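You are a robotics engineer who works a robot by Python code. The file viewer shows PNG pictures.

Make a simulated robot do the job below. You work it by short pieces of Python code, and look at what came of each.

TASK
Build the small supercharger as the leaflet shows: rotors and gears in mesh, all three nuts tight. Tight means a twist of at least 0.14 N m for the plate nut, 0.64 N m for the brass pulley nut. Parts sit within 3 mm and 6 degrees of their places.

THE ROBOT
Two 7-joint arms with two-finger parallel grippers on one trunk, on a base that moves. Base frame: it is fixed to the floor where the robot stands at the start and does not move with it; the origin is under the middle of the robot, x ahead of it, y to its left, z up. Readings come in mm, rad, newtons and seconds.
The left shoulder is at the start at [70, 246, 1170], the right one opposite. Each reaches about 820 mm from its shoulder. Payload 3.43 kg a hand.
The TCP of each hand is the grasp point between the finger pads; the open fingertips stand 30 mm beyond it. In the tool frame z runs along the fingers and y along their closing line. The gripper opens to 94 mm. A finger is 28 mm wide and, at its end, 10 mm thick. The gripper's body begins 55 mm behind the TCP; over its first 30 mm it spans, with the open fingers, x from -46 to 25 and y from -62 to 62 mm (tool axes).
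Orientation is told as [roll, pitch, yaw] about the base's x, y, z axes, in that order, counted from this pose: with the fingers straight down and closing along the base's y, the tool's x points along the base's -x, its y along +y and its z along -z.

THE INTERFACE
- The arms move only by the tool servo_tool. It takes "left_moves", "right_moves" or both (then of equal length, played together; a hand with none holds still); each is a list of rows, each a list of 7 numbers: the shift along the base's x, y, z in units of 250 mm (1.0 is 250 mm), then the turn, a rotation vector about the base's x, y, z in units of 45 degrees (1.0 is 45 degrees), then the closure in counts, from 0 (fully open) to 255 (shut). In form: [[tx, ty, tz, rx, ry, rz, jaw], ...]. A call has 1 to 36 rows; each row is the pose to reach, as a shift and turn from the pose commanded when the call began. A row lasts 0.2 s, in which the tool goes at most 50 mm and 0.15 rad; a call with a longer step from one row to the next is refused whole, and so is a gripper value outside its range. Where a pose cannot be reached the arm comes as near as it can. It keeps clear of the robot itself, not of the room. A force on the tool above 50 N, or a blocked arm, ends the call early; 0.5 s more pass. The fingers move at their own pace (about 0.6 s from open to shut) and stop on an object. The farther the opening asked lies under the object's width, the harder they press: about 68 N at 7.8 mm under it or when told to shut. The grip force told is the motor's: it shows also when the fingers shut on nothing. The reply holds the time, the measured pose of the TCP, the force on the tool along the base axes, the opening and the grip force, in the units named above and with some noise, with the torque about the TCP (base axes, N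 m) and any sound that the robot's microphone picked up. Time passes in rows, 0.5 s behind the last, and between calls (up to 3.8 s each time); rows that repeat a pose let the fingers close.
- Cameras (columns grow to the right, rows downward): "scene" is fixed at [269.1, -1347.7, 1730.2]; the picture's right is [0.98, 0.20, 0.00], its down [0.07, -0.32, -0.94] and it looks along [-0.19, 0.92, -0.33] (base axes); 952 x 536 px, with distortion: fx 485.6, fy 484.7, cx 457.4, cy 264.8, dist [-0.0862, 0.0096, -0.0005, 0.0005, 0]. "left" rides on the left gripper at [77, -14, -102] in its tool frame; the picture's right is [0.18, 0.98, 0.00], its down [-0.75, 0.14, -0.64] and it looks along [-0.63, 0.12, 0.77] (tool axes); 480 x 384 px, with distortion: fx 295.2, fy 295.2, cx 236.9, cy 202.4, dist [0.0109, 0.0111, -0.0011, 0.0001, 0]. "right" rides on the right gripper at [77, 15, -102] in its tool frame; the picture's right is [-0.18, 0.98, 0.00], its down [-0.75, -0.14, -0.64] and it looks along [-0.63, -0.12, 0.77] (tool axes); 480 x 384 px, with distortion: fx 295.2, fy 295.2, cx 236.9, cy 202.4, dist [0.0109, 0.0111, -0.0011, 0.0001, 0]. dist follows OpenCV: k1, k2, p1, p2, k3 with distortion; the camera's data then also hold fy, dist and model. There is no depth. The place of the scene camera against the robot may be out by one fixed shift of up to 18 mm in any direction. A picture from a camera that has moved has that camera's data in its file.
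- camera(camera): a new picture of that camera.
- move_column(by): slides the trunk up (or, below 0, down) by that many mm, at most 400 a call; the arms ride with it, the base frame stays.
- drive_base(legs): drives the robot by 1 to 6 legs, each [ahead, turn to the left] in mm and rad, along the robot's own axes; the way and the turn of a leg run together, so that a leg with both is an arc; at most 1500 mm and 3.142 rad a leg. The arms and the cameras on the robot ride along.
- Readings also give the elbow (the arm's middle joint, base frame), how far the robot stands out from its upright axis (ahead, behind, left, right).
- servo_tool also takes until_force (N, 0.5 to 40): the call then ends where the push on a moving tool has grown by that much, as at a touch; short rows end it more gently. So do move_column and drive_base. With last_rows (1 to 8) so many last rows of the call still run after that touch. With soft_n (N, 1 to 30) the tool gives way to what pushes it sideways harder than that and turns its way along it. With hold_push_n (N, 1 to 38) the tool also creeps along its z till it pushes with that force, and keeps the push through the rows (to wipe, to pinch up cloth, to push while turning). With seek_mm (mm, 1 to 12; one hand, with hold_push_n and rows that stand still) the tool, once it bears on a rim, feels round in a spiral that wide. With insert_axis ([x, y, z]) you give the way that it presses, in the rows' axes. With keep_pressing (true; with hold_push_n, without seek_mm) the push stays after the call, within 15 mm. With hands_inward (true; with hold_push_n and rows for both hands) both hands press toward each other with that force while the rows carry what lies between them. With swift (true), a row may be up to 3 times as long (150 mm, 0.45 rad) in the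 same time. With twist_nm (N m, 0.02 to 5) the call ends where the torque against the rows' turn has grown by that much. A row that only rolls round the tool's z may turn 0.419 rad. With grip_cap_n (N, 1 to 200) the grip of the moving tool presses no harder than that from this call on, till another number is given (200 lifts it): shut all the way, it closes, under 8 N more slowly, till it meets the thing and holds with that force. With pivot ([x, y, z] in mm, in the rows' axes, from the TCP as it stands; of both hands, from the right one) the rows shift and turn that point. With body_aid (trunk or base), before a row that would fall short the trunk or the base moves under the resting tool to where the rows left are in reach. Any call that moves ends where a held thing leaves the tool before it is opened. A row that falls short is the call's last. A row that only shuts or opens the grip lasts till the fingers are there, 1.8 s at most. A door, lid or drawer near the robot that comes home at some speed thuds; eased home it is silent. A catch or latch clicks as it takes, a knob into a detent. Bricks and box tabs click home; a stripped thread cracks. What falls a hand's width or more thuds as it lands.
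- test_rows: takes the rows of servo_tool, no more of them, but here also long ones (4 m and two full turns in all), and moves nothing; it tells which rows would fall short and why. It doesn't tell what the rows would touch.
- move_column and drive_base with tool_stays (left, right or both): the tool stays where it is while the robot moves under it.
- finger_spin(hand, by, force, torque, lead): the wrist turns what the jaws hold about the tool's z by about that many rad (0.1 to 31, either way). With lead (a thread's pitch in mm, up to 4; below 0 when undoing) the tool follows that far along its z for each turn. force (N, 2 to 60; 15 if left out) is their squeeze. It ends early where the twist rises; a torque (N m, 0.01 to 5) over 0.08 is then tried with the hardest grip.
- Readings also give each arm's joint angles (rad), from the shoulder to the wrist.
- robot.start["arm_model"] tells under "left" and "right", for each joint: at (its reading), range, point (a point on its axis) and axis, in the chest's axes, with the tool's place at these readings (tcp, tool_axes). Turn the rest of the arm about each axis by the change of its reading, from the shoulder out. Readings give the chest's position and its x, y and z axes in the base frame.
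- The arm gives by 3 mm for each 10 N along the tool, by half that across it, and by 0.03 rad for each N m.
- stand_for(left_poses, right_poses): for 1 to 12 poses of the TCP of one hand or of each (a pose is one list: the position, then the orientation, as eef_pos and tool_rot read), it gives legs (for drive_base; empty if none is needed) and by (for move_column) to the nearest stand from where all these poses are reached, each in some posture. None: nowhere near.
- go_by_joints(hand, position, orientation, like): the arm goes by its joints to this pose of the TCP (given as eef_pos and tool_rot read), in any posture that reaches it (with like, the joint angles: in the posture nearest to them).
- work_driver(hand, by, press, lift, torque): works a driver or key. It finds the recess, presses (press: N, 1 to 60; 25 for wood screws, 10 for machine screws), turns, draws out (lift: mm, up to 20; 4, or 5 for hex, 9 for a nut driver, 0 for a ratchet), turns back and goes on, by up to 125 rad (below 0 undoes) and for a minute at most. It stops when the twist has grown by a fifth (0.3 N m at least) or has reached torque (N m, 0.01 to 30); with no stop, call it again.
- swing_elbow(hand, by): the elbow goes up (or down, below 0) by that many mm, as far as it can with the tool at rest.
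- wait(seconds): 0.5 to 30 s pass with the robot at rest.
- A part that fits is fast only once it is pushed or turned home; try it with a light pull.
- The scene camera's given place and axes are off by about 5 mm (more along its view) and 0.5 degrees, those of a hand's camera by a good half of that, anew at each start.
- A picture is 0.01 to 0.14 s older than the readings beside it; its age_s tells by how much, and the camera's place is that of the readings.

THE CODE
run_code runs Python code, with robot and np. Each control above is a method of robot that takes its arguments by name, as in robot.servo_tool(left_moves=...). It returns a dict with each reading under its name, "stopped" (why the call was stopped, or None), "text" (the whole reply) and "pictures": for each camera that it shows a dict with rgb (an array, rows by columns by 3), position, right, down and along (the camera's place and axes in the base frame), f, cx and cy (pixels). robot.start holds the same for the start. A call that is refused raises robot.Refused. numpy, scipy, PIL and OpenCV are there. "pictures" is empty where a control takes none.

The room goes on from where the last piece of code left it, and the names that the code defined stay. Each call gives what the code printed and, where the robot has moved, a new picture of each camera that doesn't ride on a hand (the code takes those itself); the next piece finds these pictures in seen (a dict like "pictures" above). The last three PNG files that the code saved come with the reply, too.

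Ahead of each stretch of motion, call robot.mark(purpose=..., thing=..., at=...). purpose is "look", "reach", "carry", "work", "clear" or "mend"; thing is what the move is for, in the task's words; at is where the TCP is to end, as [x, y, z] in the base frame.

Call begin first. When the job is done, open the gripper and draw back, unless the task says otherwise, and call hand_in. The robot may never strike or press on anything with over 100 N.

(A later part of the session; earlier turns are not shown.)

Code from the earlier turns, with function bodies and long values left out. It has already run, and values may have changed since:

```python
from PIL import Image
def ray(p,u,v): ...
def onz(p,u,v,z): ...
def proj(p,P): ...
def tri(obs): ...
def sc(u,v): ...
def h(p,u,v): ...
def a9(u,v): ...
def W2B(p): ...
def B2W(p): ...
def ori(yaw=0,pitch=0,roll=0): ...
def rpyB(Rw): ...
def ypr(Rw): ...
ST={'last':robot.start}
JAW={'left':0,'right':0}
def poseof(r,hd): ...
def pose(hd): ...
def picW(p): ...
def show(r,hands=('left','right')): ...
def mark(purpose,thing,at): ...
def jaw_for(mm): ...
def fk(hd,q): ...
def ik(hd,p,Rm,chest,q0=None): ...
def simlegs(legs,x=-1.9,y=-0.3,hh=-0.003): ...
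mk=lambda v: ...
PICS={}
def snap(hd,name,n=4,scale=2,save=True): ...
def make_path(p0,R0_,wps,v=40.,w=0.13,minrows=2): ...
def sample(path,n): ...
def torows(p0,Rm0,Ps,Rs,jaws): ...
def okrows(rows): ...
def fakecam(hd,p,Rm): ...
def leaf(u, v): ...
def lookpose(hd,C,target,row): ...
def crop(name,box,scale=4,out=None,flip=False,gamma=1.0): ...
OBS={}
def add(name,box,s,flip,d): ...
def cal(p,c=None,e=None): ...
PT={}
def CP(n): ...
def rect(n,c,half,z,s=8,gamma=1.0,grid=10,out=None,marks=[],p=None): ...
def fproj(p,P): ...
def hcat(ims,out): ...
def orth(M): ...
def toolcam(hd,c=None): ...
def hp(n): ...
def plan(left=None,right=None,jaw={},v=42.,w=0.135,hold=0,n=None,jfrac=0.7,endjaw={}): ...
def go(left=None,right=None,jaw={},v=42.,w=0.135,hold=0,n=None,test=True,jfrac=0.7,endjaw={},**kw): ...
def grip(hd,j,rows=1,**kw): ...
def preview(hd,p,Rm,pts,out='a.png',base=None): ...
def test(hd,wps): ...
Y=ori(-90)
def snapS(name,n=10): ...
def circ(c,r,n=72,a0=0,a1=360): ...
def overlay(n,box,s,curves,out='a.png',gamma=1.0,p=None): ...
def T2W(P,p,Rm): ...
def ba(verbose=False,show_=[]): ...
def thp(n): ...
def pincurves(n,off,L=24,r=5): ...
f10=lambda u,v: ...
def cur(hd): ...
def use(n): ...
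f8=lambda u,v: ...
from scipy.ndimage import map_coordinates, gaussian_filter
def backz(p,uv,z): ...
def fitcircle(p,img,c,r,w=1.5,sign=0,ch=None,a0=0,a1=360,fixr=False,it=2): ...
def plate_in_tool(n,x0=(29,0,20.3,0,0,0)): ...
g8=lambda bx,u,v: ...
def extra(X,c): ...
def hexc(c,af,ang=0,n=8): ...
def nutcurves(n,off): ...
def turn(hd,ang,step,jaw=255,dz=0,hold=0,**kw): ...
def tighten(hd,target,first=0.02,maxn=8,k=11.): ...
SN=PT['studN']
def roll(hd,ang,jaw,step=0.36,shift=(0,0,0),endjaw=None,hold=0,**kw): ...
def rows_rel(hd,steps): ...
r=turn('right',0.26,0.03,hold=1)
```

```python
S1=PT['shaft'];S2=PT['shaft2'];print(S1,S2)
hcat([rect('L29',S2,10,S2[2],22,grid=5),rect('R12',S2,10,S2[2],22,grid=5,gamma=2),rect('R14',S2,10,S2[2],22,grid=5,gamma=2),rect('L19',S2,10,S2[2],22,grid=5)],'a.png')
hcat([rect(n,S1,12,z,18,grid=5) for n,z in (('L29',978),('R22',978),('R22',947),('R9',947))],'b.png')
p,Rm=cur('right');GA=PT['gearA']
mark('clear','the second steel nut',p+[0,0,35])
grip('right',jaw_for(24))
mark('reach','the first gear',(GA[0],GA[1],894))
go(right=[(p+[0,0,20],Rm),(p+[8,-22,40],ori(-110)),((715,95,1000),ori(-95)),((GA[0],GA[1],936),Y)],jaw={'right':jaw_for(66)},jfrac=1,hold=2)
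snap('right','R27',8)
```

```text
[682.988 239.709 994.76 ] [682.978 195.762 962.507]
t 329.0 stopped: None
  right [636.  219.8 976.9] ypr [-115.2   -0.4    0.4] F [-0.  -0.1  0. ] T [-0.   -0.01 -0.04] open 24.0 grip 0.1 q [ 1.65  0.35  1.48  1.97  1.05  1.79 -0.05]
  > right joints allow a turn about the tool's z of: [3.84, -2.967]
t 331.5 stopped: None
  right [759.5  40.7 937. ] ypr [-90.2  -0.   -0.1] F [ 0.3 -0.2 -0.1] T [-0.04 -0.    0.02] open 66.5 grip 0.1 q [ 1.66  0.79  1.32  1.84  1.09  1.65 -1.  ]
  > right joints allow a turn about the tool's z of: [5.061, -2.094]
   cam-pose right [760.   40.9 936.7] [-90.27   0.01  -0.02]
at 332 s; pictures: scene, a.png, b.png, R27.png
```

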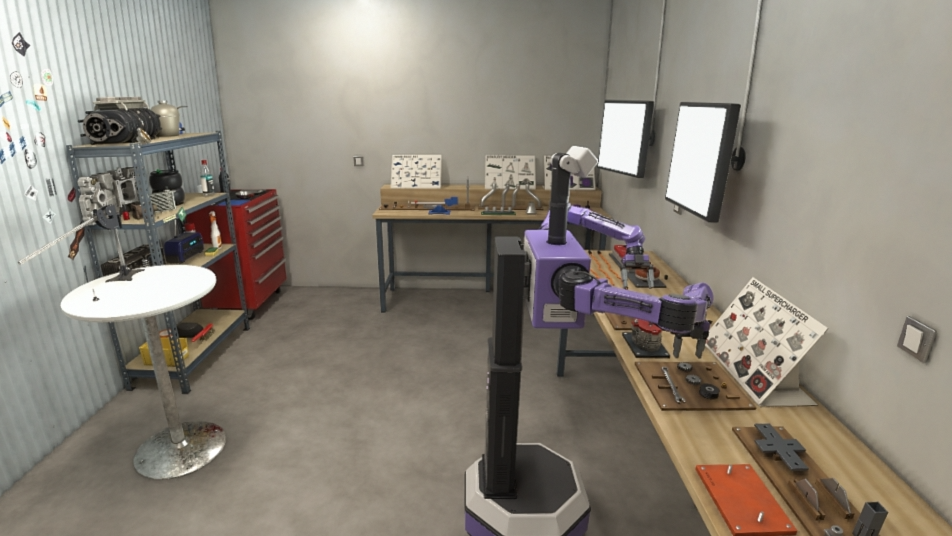

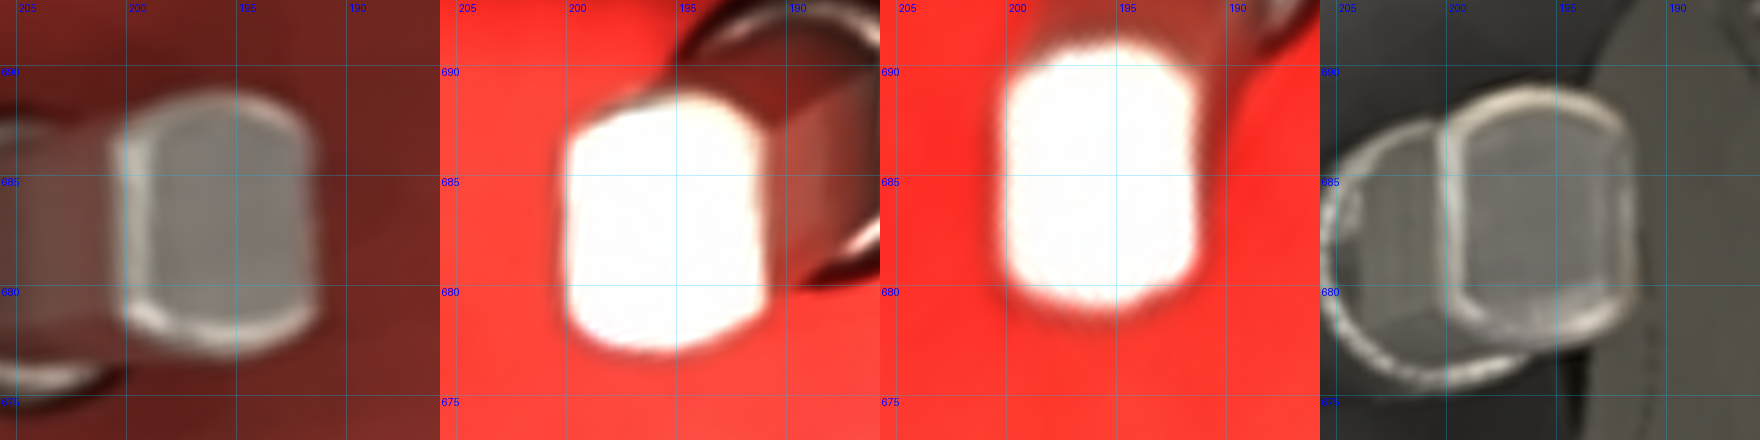

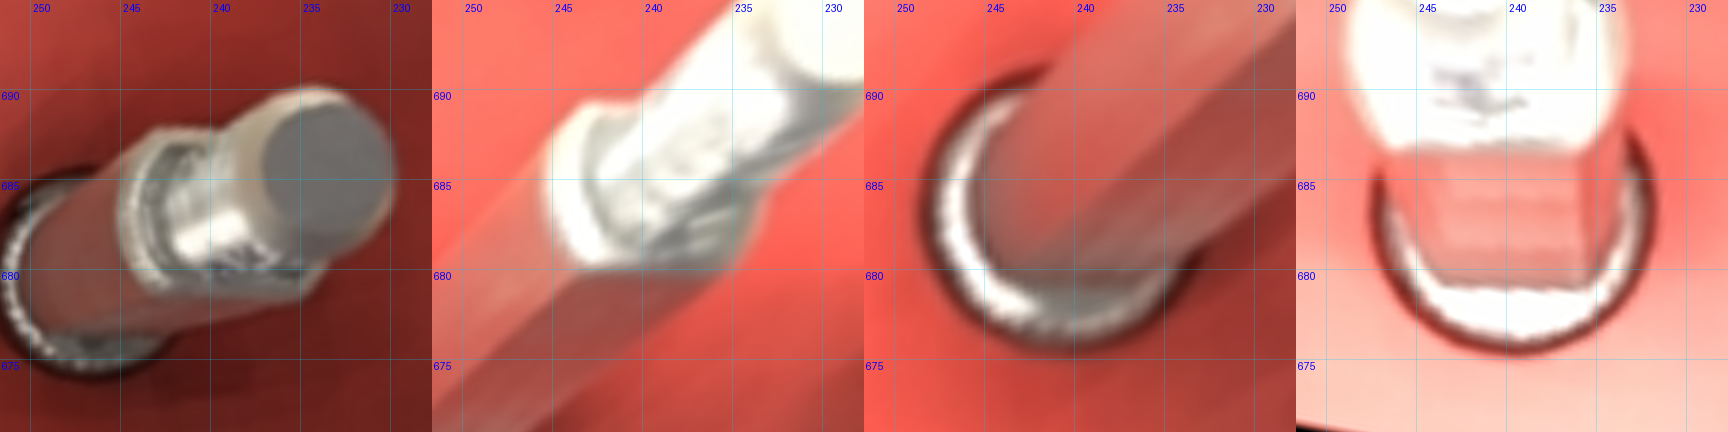

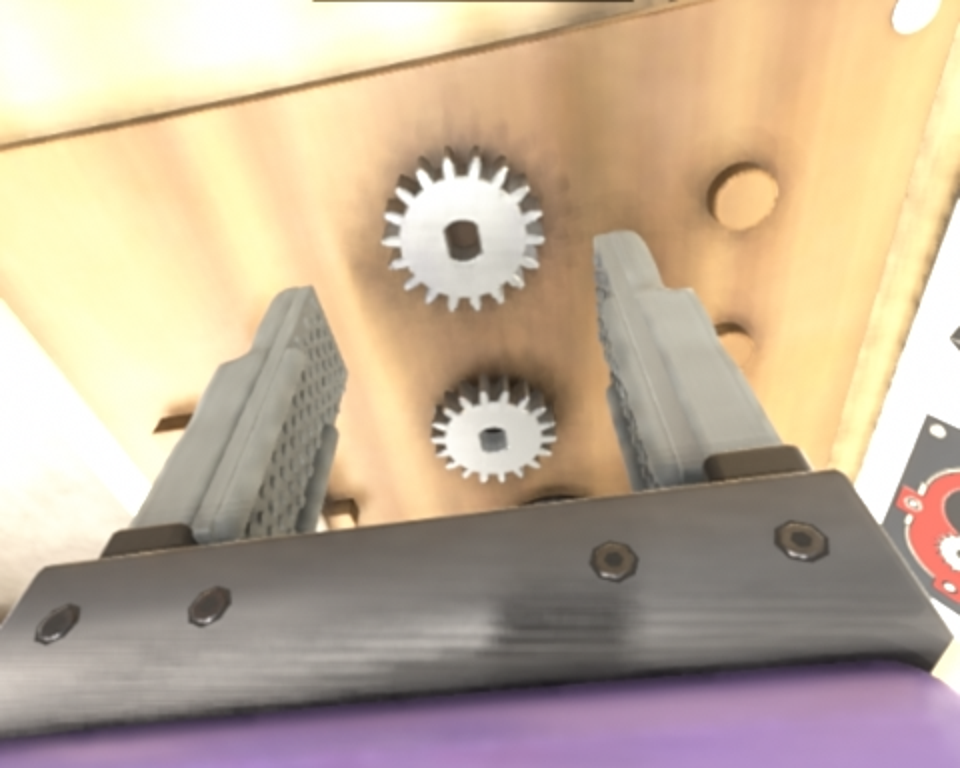

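```python
from scipy.optimize import minimize
def gearpts():
    # inside / outside sample pairs around a gear with its hole's long axis along local x
    I=[];O=[]
    for k in range(18):
        t=np.radians(20*k);e=np.array([np.cos(t),np.sin(t)]);n=np.array([-e[1],e[0]])
        for r_,hw in ((19.5,1.6),(20.5,1.5),(21.5,1.3),(22.5,1.0)):
            for s in (1,-1): I.append(e*r_+n*s*(hw-.5));O.append(e*r_+n*s*(hw+.6))
        I.append(e*23.3);O.append(e*24.6)
        t2=t+np.radians(10);e2=np.array([np.cos(t2),np.sin(t2)]);I.append(e2*17.7);O.append(e2*18.9)
    return np.array(I),np.array(O)
GI,GO=gearpts()
def holepts(n=40,r=6.5,hf=4.9):
    t=np.linspace(0,2*np.pi,n,endpoint=False);P=np.stack([r*np.cos(t),np.clip(r*np.sin(t),-hf,hf)],1);return P
def fitgear(p,img,c,ang,mask=None,chan=2):
    g=gaussian_filter(np.asarray(img,float)[...,chan],0.4)
    def sc_(x):
        Rm=np.array([[np.cos(x[2]/20),-np.sin(x[2]/20)],[np.sin(x[2]/20),np.cos(x[2]/20)]])
        v=[]
        for Q in (GI,GO):
            Q=Q@Rm.T+x[:2];uv=fproj(p,np.c_[Q,np.full(len(Q),c[2])]);v.append(map_coordinates(g,[uv[:,1],uv[:,0]],order=1,mode='nearest'))
        d=v[0]-v[1]
        if mask is not None: d=d[mask(GI@Rm.T)]
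        return -d.mean()
    best=min((minimize(sc_,[c[0]+dx,c[1]+dy,np.radians(ang)*20],method='Nelder-Mead',options=dict(initial_simplex=np.array([c[0]+dx,c[1]+dy,np.radians(ang)*20])+np.vstack([np.zeros(3),.5*np.eye(3)]),xatol=.01,fatol=.001)) for dx in (-1,0,1) for dy in (-1,0,1)),key=lambda s:s.fun)
    return np.array([best.x[0],best.x[1],c[2]]),np.degrees(best.x[2]/20),-best.fun
def gearcurve(c,ang):
    t=np.radians(ang);Rm=np.array([[np.cos(t),-np.sin(t)],[np.sin(t),np.cos(t)]])
    Q=np.vstack([(GI+GO)/2,holepts()])@Rm.T+c[:2];return np.c_[Q,np.full(len(Q),c[2])]
for n,ks in (('R27',('gearA','gearB')),('R5',('gearA','gearB')),('R17',('gearA',)),('L13',('gearA',))):
    for k in ks:
        c,a_,s=fitgear(CP(n),PICS[n]['f32'],PT[k],90);print(n,k,c.round(2),round(a_,2),round(s));OBS[(n,k)]=tuple(fproj(CP(n),c)[0])
add('R27',(0,0),2,False,dict(rbFL=(915,13)))
ba(False,['gearA','gearB']);use('R27');print(cur('right')[0])
overlay('R27',(180,65,290,250),6,[gearcurve(PT[k],90) for k in ('gearA','gearB')]+[circ(PT['gearB']-[0,0,11],24,30,20,160)])
```

```text
R27 gearA [761.39  43.46 871.62] 90.02 82
R27 gearB [756.94 -38.17 871.69] 89.89 57
R5 gearA [760.89  42.92 871.62] 89.92 87
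R5 gearB [756.38 -38.42 871.69] 89.78 91
R17 gearA [760.69  42.91 871.62] 89.86 83
L13 gearA [760.85  42.67 871.62] 89.7 43
misfit R1 {'pl_sF': [-0.9, -0.8]}
misfit L5 {'flR': [1.1, -0.2]}
misfit L27 {'ring': [0.0, 0.9]}
misfit R9 {'shaft2': [-1.0, 0.2]}
gearA [760.7   43.02 871.64] [0.2 0.3 0.5]
gearB [756.22 -38.52 871.67] [0.3 0.4 0.5]
[759.825  41.055 936.62 ]
at 332 s; pictures: a.png
```

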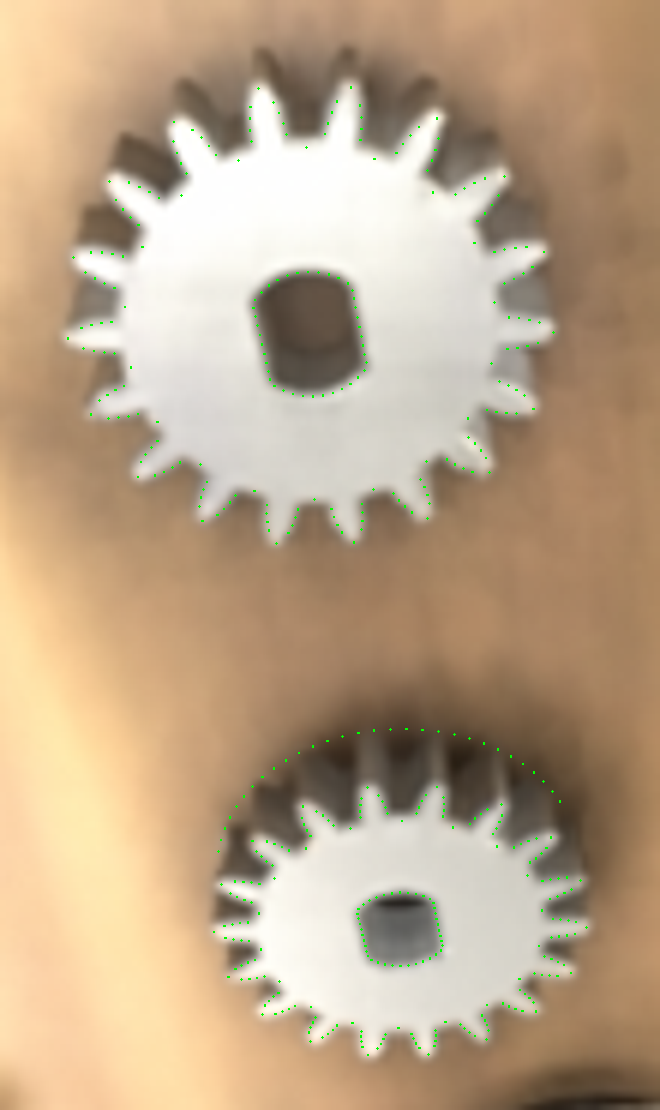

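```python
GA=PT['gearA'];S1=PT['shaft']
go(right=[((GA[0],GA[1],894.6),Y)],jaw={'right':jaw_for(58)},v=14,hold=2,endjaw={'right':255})
snap('right','R28',6,save=False)
assert 44<ST['last']['right_opening']<49
p,Rm=cur('right')
mark('carry','the first gear',(S1[0],S1[1],981))
go(right=[(p+[0,0,18],Y),((752,60,975),Y),((712,160,1048),Y),((687,228,1050),Y),((S1[0],S1[1],1036),Y)],v=34,hold=3)
snap('right','R29',8);snap('left','L36',8,save=False)
crop('L36',(150,150,275,240),10,flip=True,out='a.png')
```

```text
t 333.8 stopped: None
  right [761.6  42.7 893.8] ypr [-89.8  -0.1   0.2] F [-0.4 -1.   0.4] T [ 0.01 -0.   -0.01] open 46.6 grip 68.0 q [ 1.59  0.76  1.29  1.8   1.06  1.56 -0.97]
  > right joints allow a turn about the tool's z of: [5.061, -2.094]
   cam-pose right [761.2  42.7 893.7] [-89.83  -0.05   0.24]
t 336.7 stopped: None
  right [ 684.1  240.4 1035.6] ypr [-90.3   0.1  -0.2] F [-0.2 -0.3 -0.9] T [-0.   -0.01  0.01] open 46.6 grip 68.3 q [ 1.8   0.26  1.49  1.74  1.22  1.83 -0.66]
  > right joints allow a turn about the tool's z of: [4.363, -2.269]
   cam-pose right [ 683.5  240.3 1035.5] [-90.32   0.03  -0.19]
at 337 s; pictures: scene, R29.png, a.png
```

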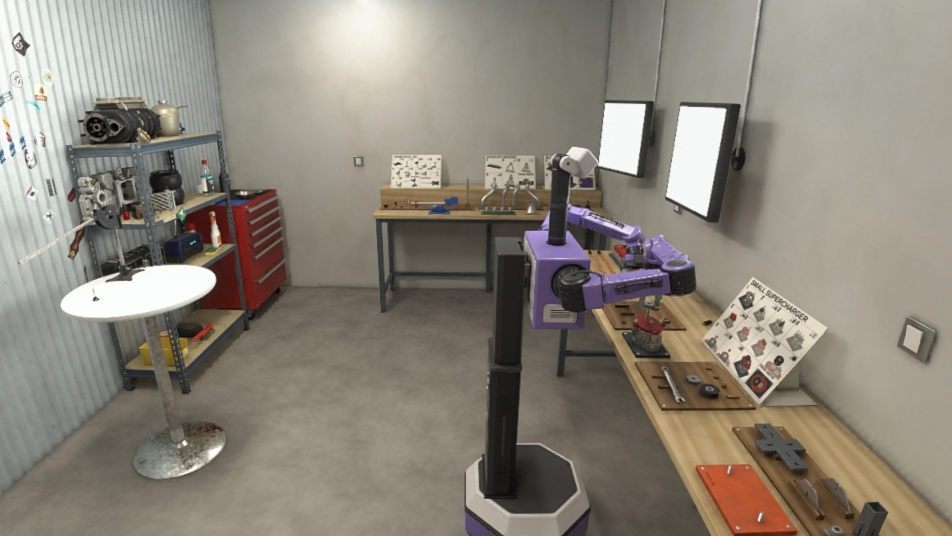

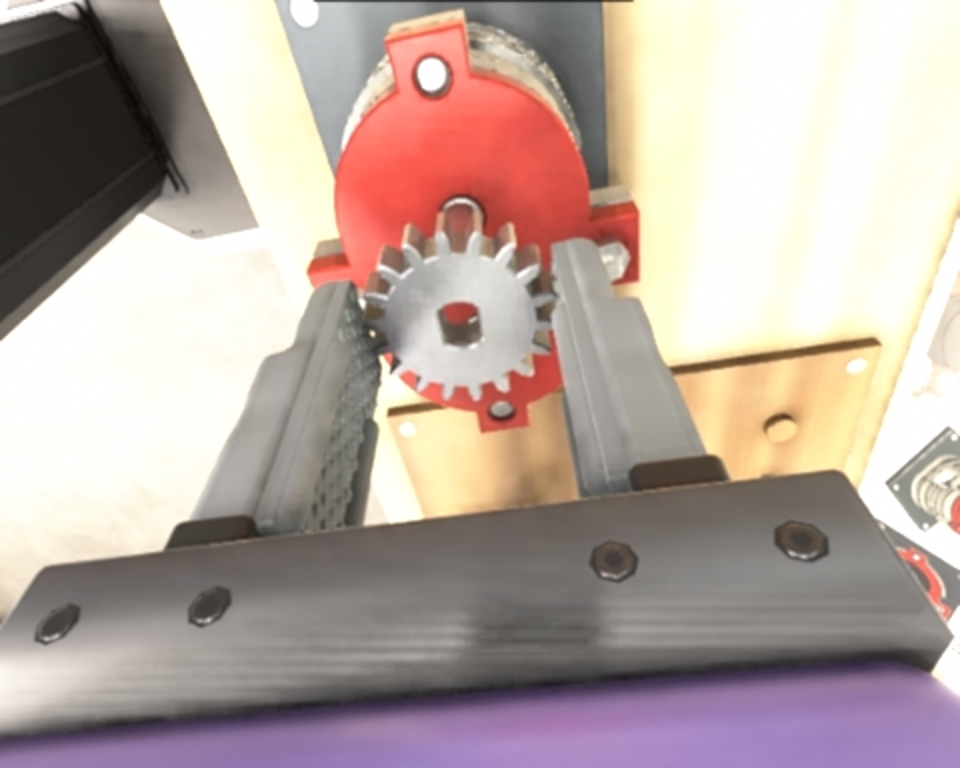

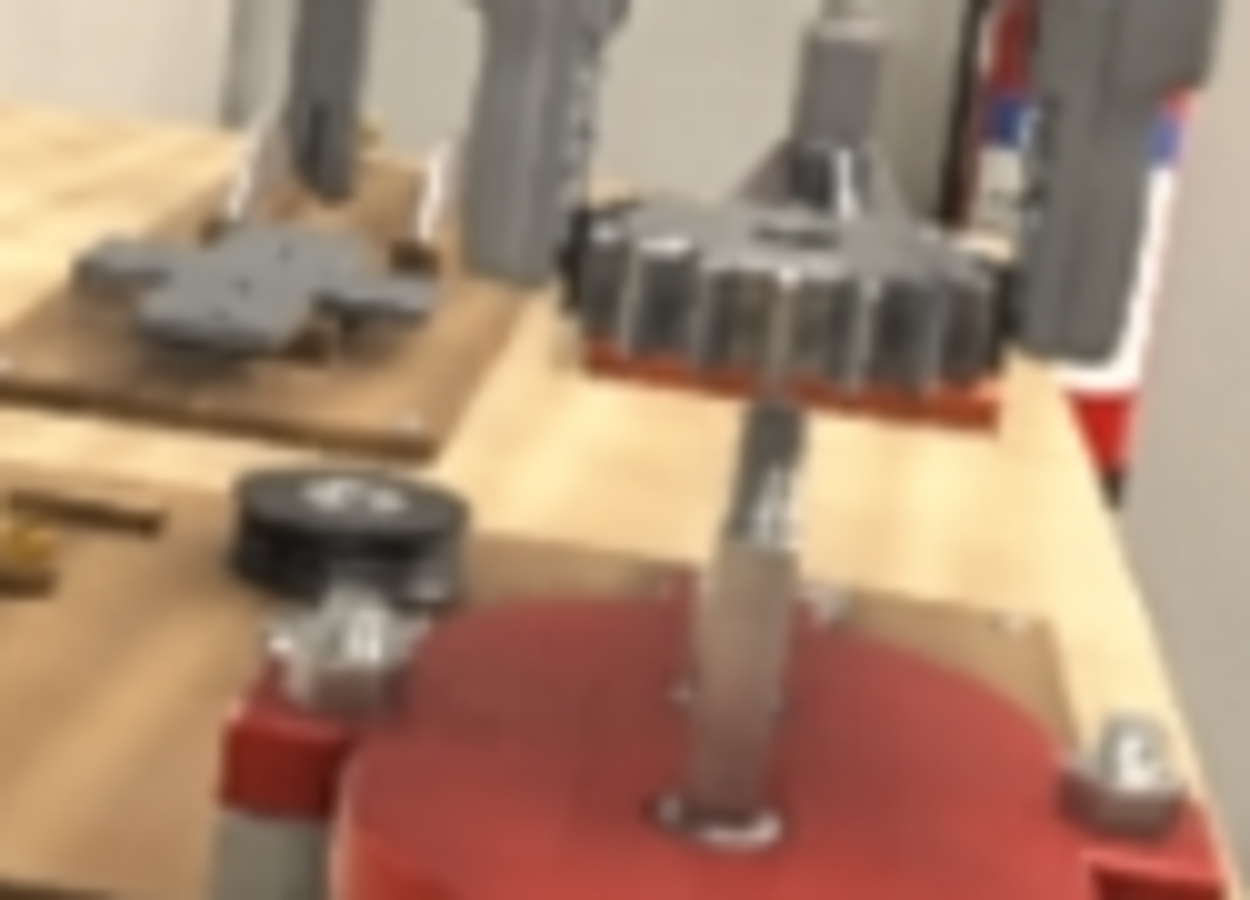

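```python
add('R29',(0,0),2,False,dict(pinL=(432,75),pinR=(501,410),rbNL=(408,430),rbFL=(856,366),bsNL=(304,11)))
ba(False,['shaft','pinL','pinR']);use('R29');p,Rm=cur('right');print(p,ypr(Rm))
tc=toolcam('right')
Image.fromarray(PICS['R28']['rgb']).resize((960,768),Image.BICUBIC).save('b.png')
for n in ('R28','R29'):
  for z in (22.2,):
    c,a_,s=fitgear(tc,PICS[n]['f32'],np.array([0,0,z]),0,chan=2);print(n,c,a_,s)
gc=c
gcur=lambda n,c,a_:T2W(gearcurve(c,a_),*thp(n))
overlay('R29',(175,90,290,210),9,[gcur('R29',gc,a_),circ(PT['shaft']-[0,0,48],7,30,0,180)])
```

```text
misfit R1 {'pl_sF': [-0.9, -0.8]}
misfit L5 {'flR': [1.1, -0.1]}
misfit L27 {'ring': [0.0, 0.9]}
misfit R9 {'shaft2': [-1.0, 0.2]}
shaft [682.99 239.71 994.77] [0.2 0.2 0.4]
pinL [683.   281.62 945.17] [0.2 0.2 0.5]
pinR [682.94 153.63 944.76] [0.2 0.2 0.4]
[ 683.752  240.247 1035.147] [-90.346  -0.01   -0.165]
R28 [ 0.62   0.211 22.2  ] 0.14053339405649043 60.69720313861494
R29 [ 0.687  0.165 22.2  ] 0.028505263208219306 52.46344921661952
at 337 s; pictures: b.png, a.png
```

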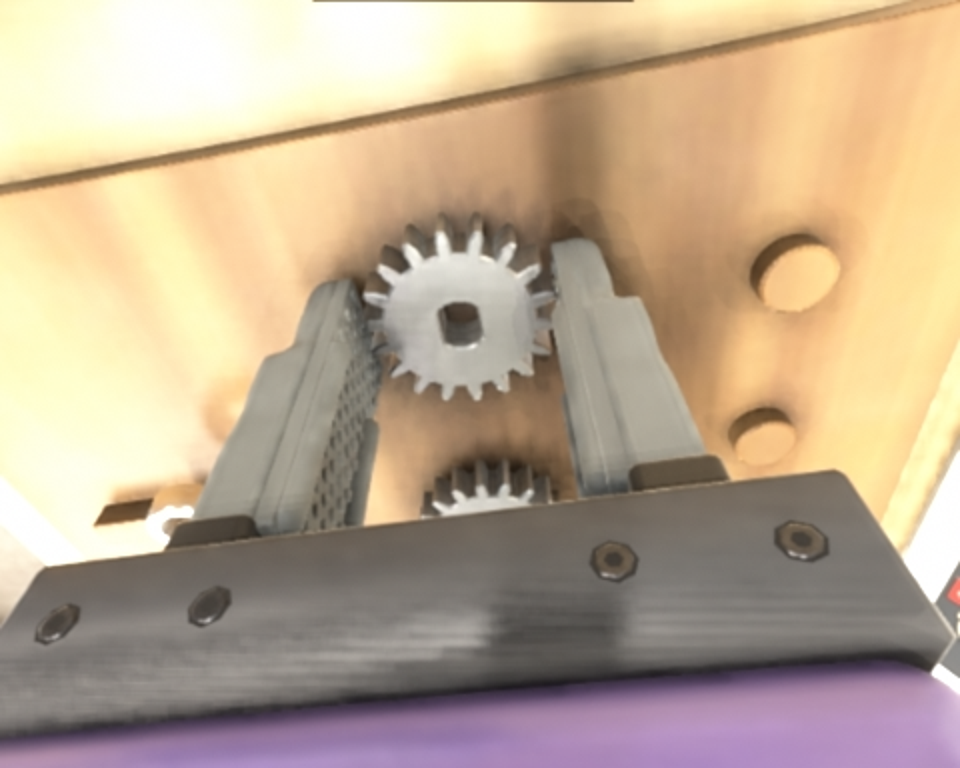

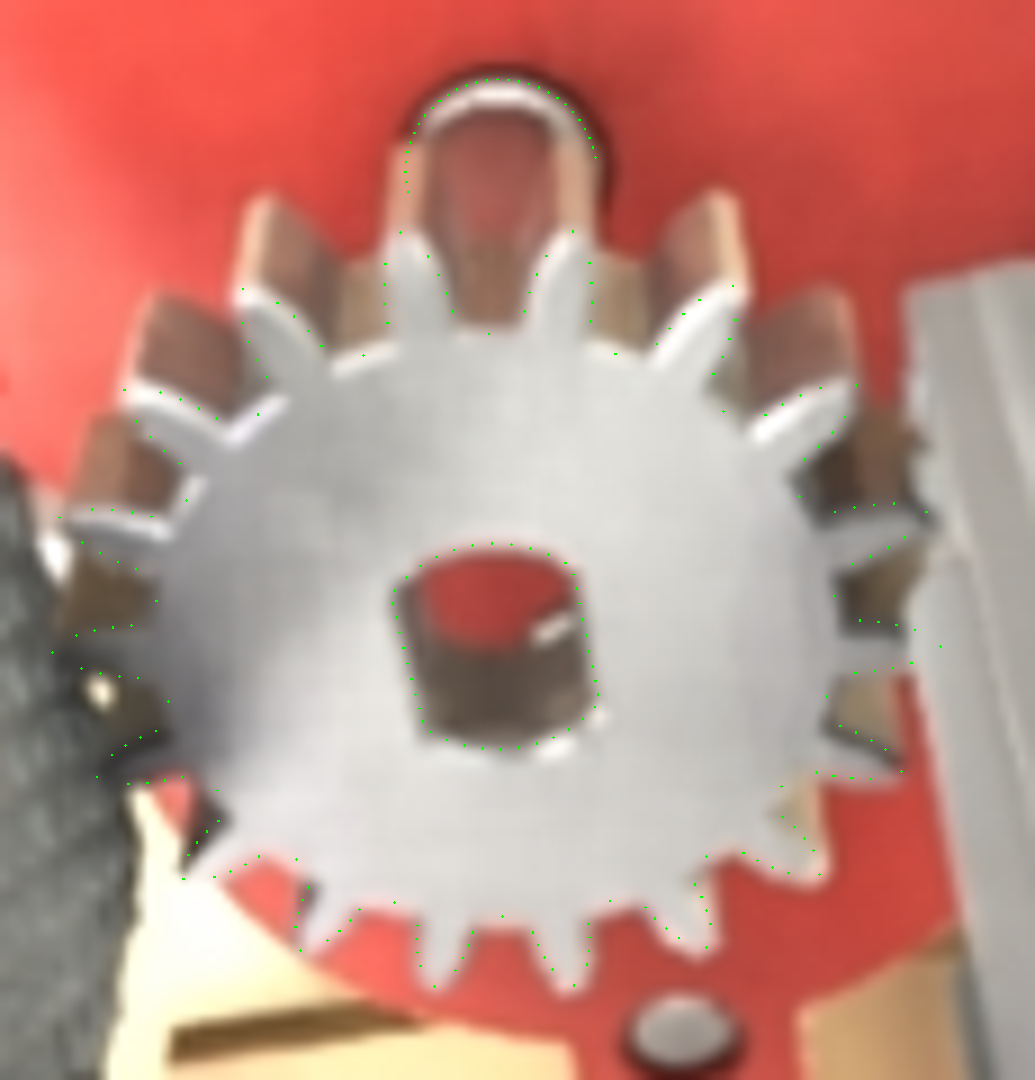

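```python
Rg=ori(-90.3)
r=go(right=[((682.8,239.05,1031),Rg),((682.8,239.05,975),Rg)],v=3.5,until_force=5)
snap('right','R30',8)
```

```text
t 341.0 stopped: stopped in row 19 (right hand): the force on the tool changed by as much as was asked; the commanded pose now lies on the row's line, as far along as the tool got
  right [682.3 240.  982.2] ypr [-90.2   0.1  -0.1] F [0.2 0.4 0.7] T [0.   0.   0.01] open 46.6 grip 67.8 q [ 1.7   0.26  1.45  1.76  1.13  1.76 -0.61]
  > right joints allow a turn about the tool's z of: [4.363, -2.443]
  > stopped in row 19 (right hand): the force on the tool changed by as much as was asked; the commanded pose now lies on the row's line, as far along as the tool got
   cam-pose right [682.7 239.9 981.9] [-90.26   0.03  -0.09]
at 341 s; pictures: scene, R30.png
```

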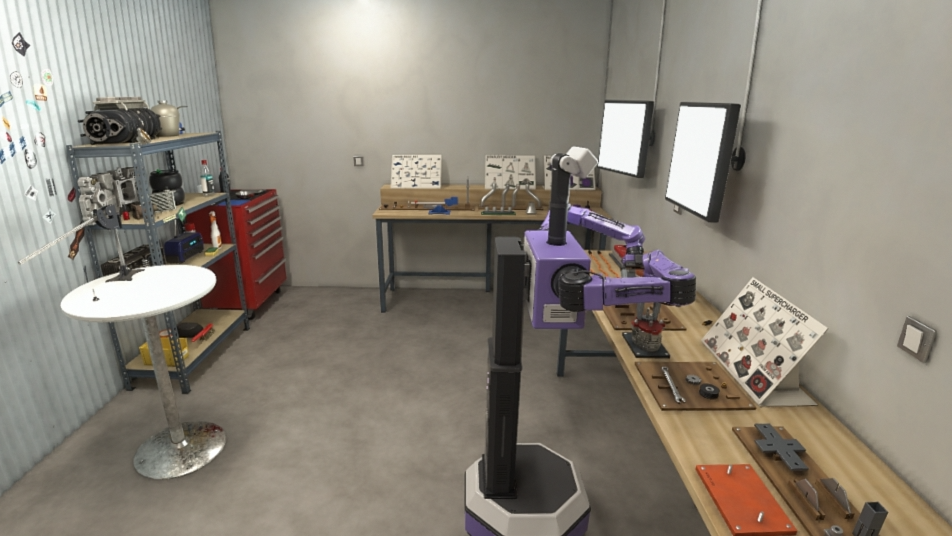

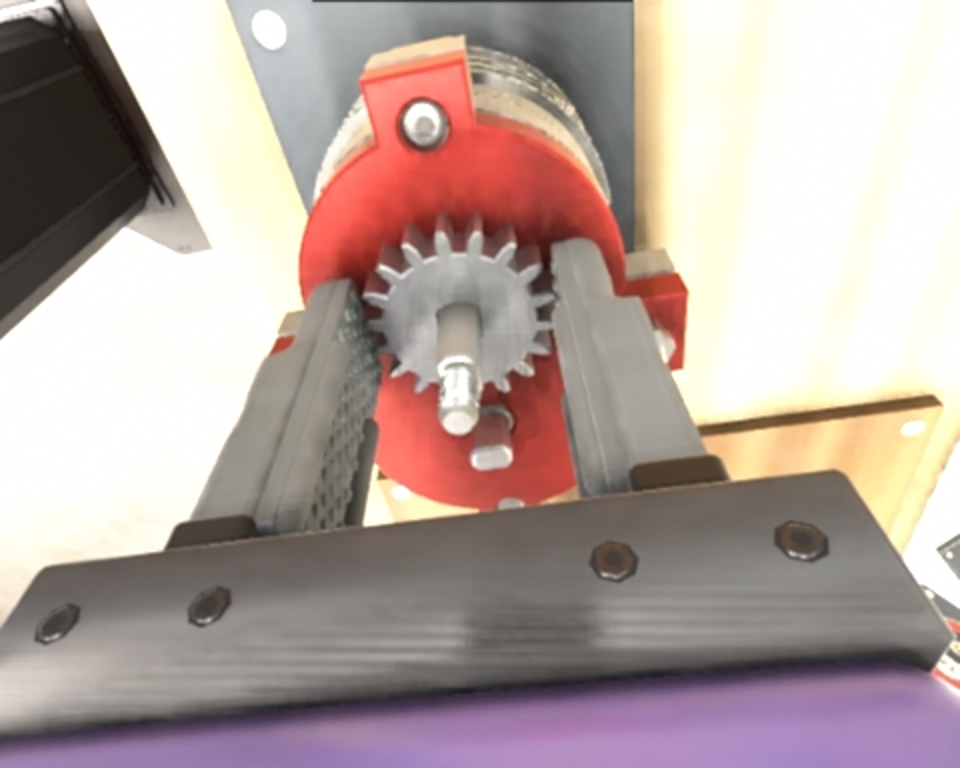

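```python
add('R30',(0,0),2,False,dict(pinL=(424,124),shaft=(458,421),shaft2=(492,458),rbFL=(912,429),bsNL=(269,29)))
p,Rm=cur('right');GB=PT['gearB']
mark('clear','the first gear',p+[0,0,55])
grip('right',jaw_for(53))
mark('reach','the second gear',(GB[0],GB[1],894.6))
Rb=ori(-10)
go(right=[(p+[0,0,30],Y),(p+[3,-14,58],ori(-88)),((722,85,1020),ori(-45)),((752,-25,965),ori(-14)),((GB[0],GB[1],934),Rb)],jaw={'right':jaw_for(60)},hold=2)
snap('right','R31',8);snap('left','L37',8,save=False)
crop('L37',(150,130,275,215),10,flip=True,out='a.png')
```

```text
t 341.5 stopped: None
  right [682.4 240.2 982. ] ypr [-90.2   0.1  -0.1] F [-1.4  0.   0. ] T [ 0.   -0.03 -0.01] open 52.7 grip 0.1 q [ 1.7   0.26  1.45  1.75  1.13  1.76 -0.61]
  > right joints allow a turn about the tool's z of: [4.363, -2.443]
t 344.8 stopped: None
  right [755.7 -39.7 933.6] ypr [-9.9 -0.3  0.1] F [ 0.9 -0.5 -0.2] T [-0.01  0.    0.01] open 59.6 grip 0.0 q [ 1.83  0.98  1.13  1.89  1.18  1.56 -2.54]
  > right joints allow a turn about the tool's z of: [6.283, -0.524]
   cam-pose right [756.1 -39.6 934. ] [-9.94 -0.28  0.11]
at 345 s; pictures: scene, R31.png, a.png
```

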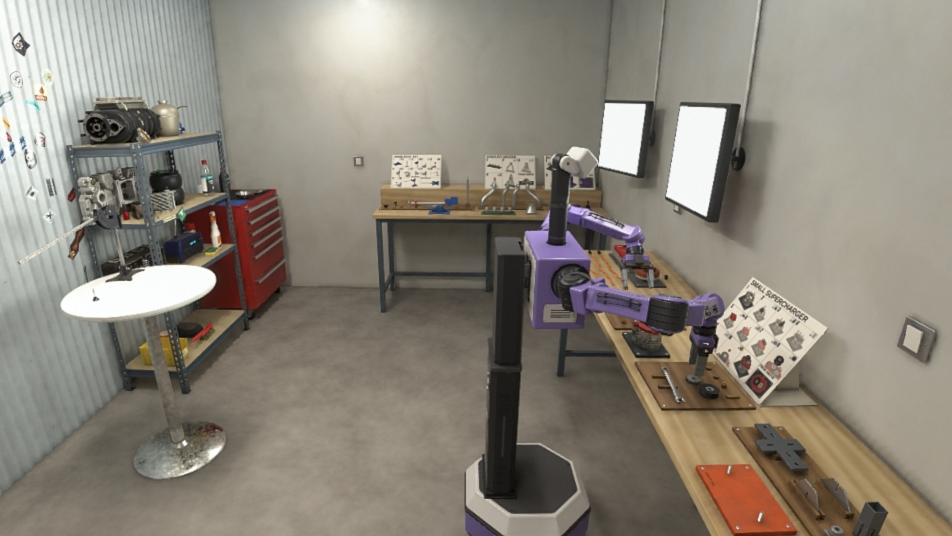

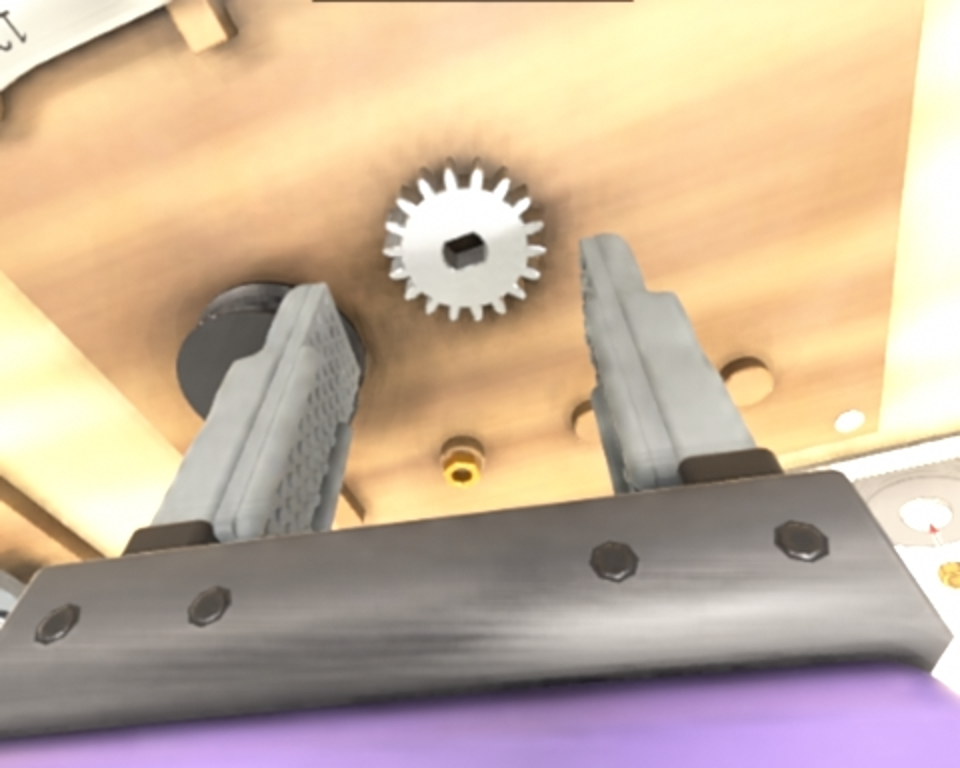

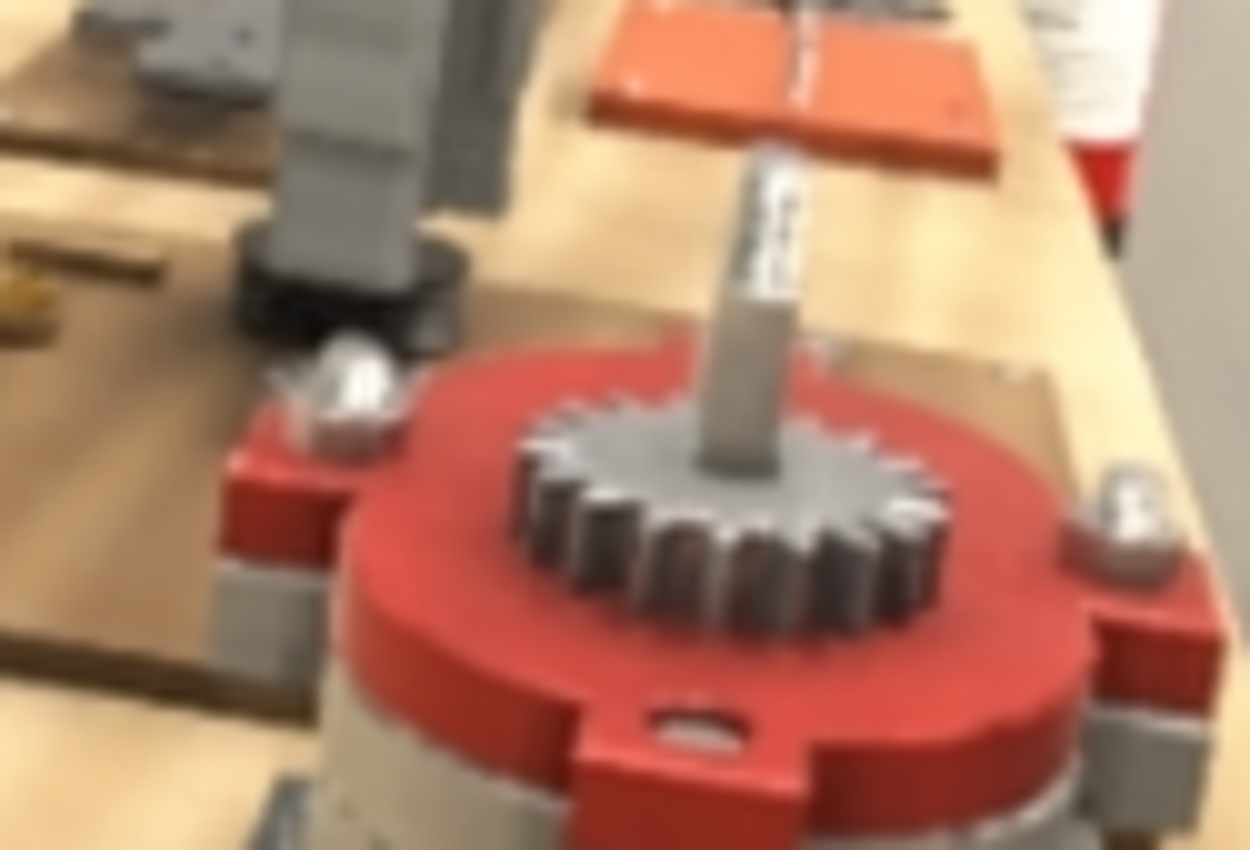

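```python
c,a_,s=fitgear(CP('R31'),PICS['R31']['f32'],PT['gearB'],90);print(c,a_);OBS[('R31','gearB')]=tuple(fproj(CP('R31'),c)[0])
add('R31',(0,0),2,False,dict(nutC=(462,473),rbFL=(849,420)))
ba(False,['gearB','shaft2']);use('R31');GB=PT['gearB'];S2=PT['shaft2'];Rb=ori(-10.1)
go(right=[((GB[0],GB[1],895),Rb)],jaw={'right':jaw_for(56)},v=14,hold=2,endjaw={'right':255})
snap('right','R32',6,save=False)
assert 44<ST['last']['right_opening']<49
p,Rm=cur('right');Rg=ori(-99.5)
mark('carry','the second gear',(S2[0],S2[1],982))
go(right=[(p+[0,0,18],Rb),((748,-15,970),ori(-22)),((705,110,1018),ori(-75)),((685,185,1016),ori(-98)),((S2[0],S2[1],1003),Rg)],v=34,hold=3)
snap('right','R33',8)
```

```text
[756.159 -38.412 871.692] 89.94529365336372
misfit R1 {'pl_sF': [-0.9, -0.8]}
misfit L5 {'flR': [1.1, -0.1]}
misfit L27 {'ring': [0.1, 0.9]}
misfit R9 {'shaft2': [-1.0, 0.2]}
gearB [756.23 -38.54 871.63] [0.3 0.3 0.5]
shaft2 [683.03 195.77 962.49] [0.1 0.2 0.4]
t 347.1 stopped: None
  right [755.8 -38.8 895.2] ypr [-9.9  0.1  0.1] F [-0.2  0.   0.7] T [-0.01 -0.02  0.01] open 46.4 grip 68.5 q [ 1.75  0.96  1.1   1.87  1.16  1.46 -2.49]
  > right joints allow a turn about the tool's z of: [6.109, -0.524]
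   cam-pose right [755.7 -39.  894.7] [-9.91  0.12  0.15]
t 350.8 stopped: None
  right [ 683.2  197.  1002.6] ypr [-99.5   0.1  -0.1] F [ 0.3 -1.1 -1.1] T [ 0.02 -0.02 -0.05] open 46.4 grip 68.5 q [ 1.74  0.4   1.46  1.87  1.15  1.79 -0.49]
  > right joints allow a turn about the tool's z of: [4.189, -2.443]
   cam-pose right [ 683.   197.1 1002.3] [-99.55   0.11  -0.07]
at 351 s; pictures: scene, R33.png
```

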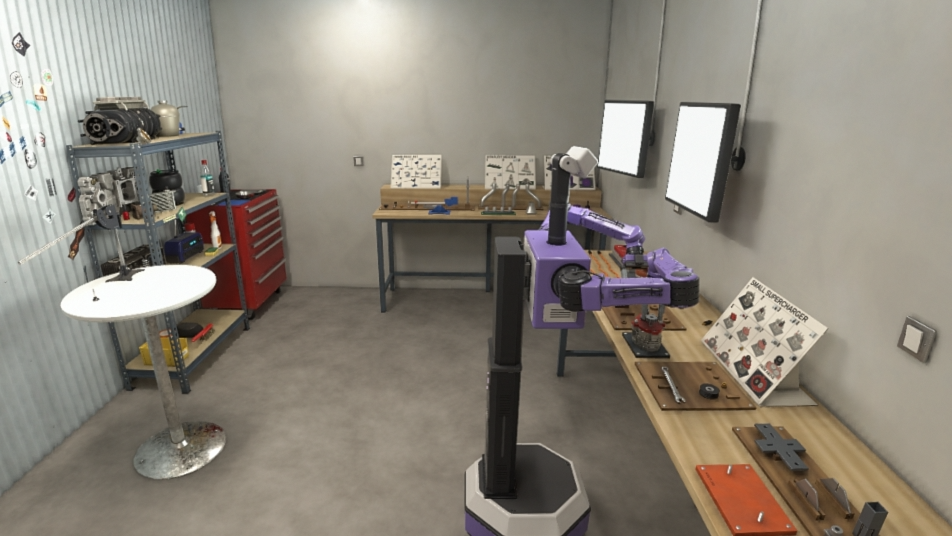

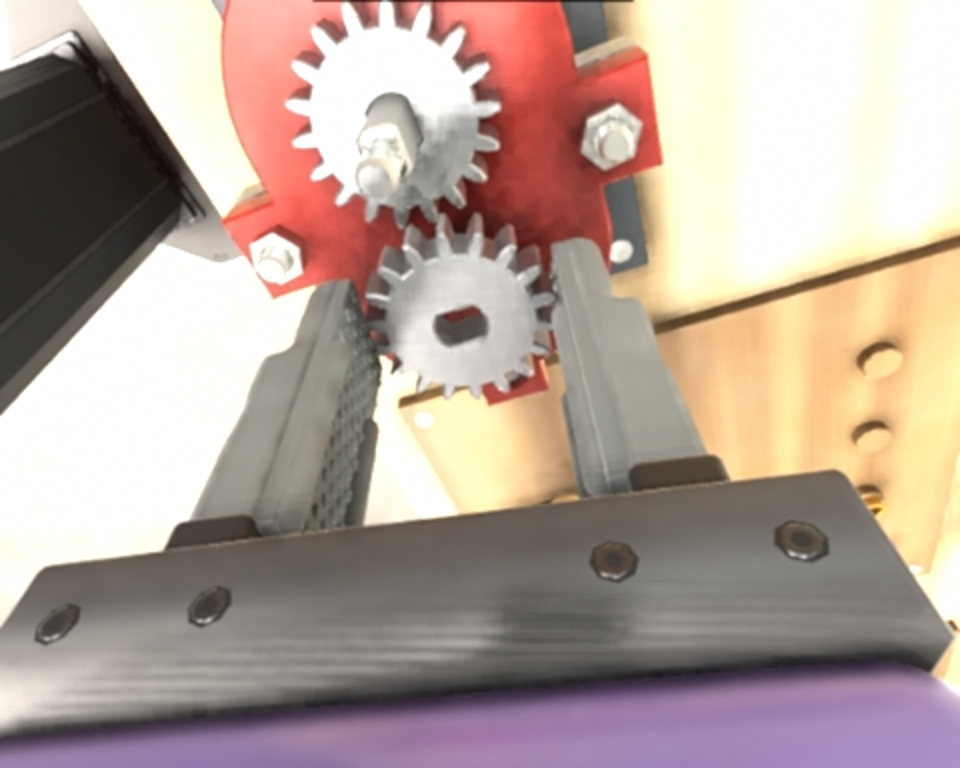

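```python
crop('R33',(110,0,340,150),7,out='b.png',gamma=1.5)
add('R33',(0,0),2,False,dict(shaft=(373,181),studF=(614,146),studN=(272,268),bsFR=(621,251),rbNL=(424,420)))
ba(False,['shaft','shaft2']);use('R33');p,Rm=cur('right');print(p,ypr(Rm))
tc=toolcam('right')
for n in ('R32','R33'):
    gc,ga,s=fitgear(tc,PICS[n]['f32'],np.array([0,0,23.2]),80);print(n,gc,ga,s)
c1,a1,s=fitgear(CP('R33'),PICS['R33']['f32'],np.array([683,239.7,959.5]),90);print('gear1',c1,a1,s)
cw=p+Rm@gc;v=Rm@[np.cos(np.radians(ga)),np.sin(np.radians(ga)),0];print('gear2',cw,np.degrees(np.arctan2(v[1],v[0])))
overlay('R33',(110,0,340,210),6,[gcur('R33',gc,ga),gearcurve(c1,a1)])
```

```text
misfit R1 {'pl_sF': [-0.9, -0.8]}
misfit L5 {'flR': [1.1, -0.2]}
misfit L27 {'ring': [0.1, 0.9]}
misfit R9 {'shaft2': [-1.0, 0.3]}
misfit R33 {'studN': [-0.7, 1.6]}
shaft [682.9  239.76 994.98] [0.1 0.2 0.4]
shaft2 [683.02 195.77 962.51] [0.1 0.2 0.4]
[ 682.929  196.943 1002.529] [-99.603   0.102  -0.065]
R32 [-0.372  0.22  23.2  ] 79.92648595065508 70.7409309758797
R33 [-0.331  0.331 23.2  ] 79.76667783301424 48.73505687064593
gear1 [682.986 239.437 959.5  ] 89.58195390874081 106.63991435839085
gear2 [683.168 196.526 979.329] 0.6303636627741201
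at 351 s; pictures: b.png, a.png
```

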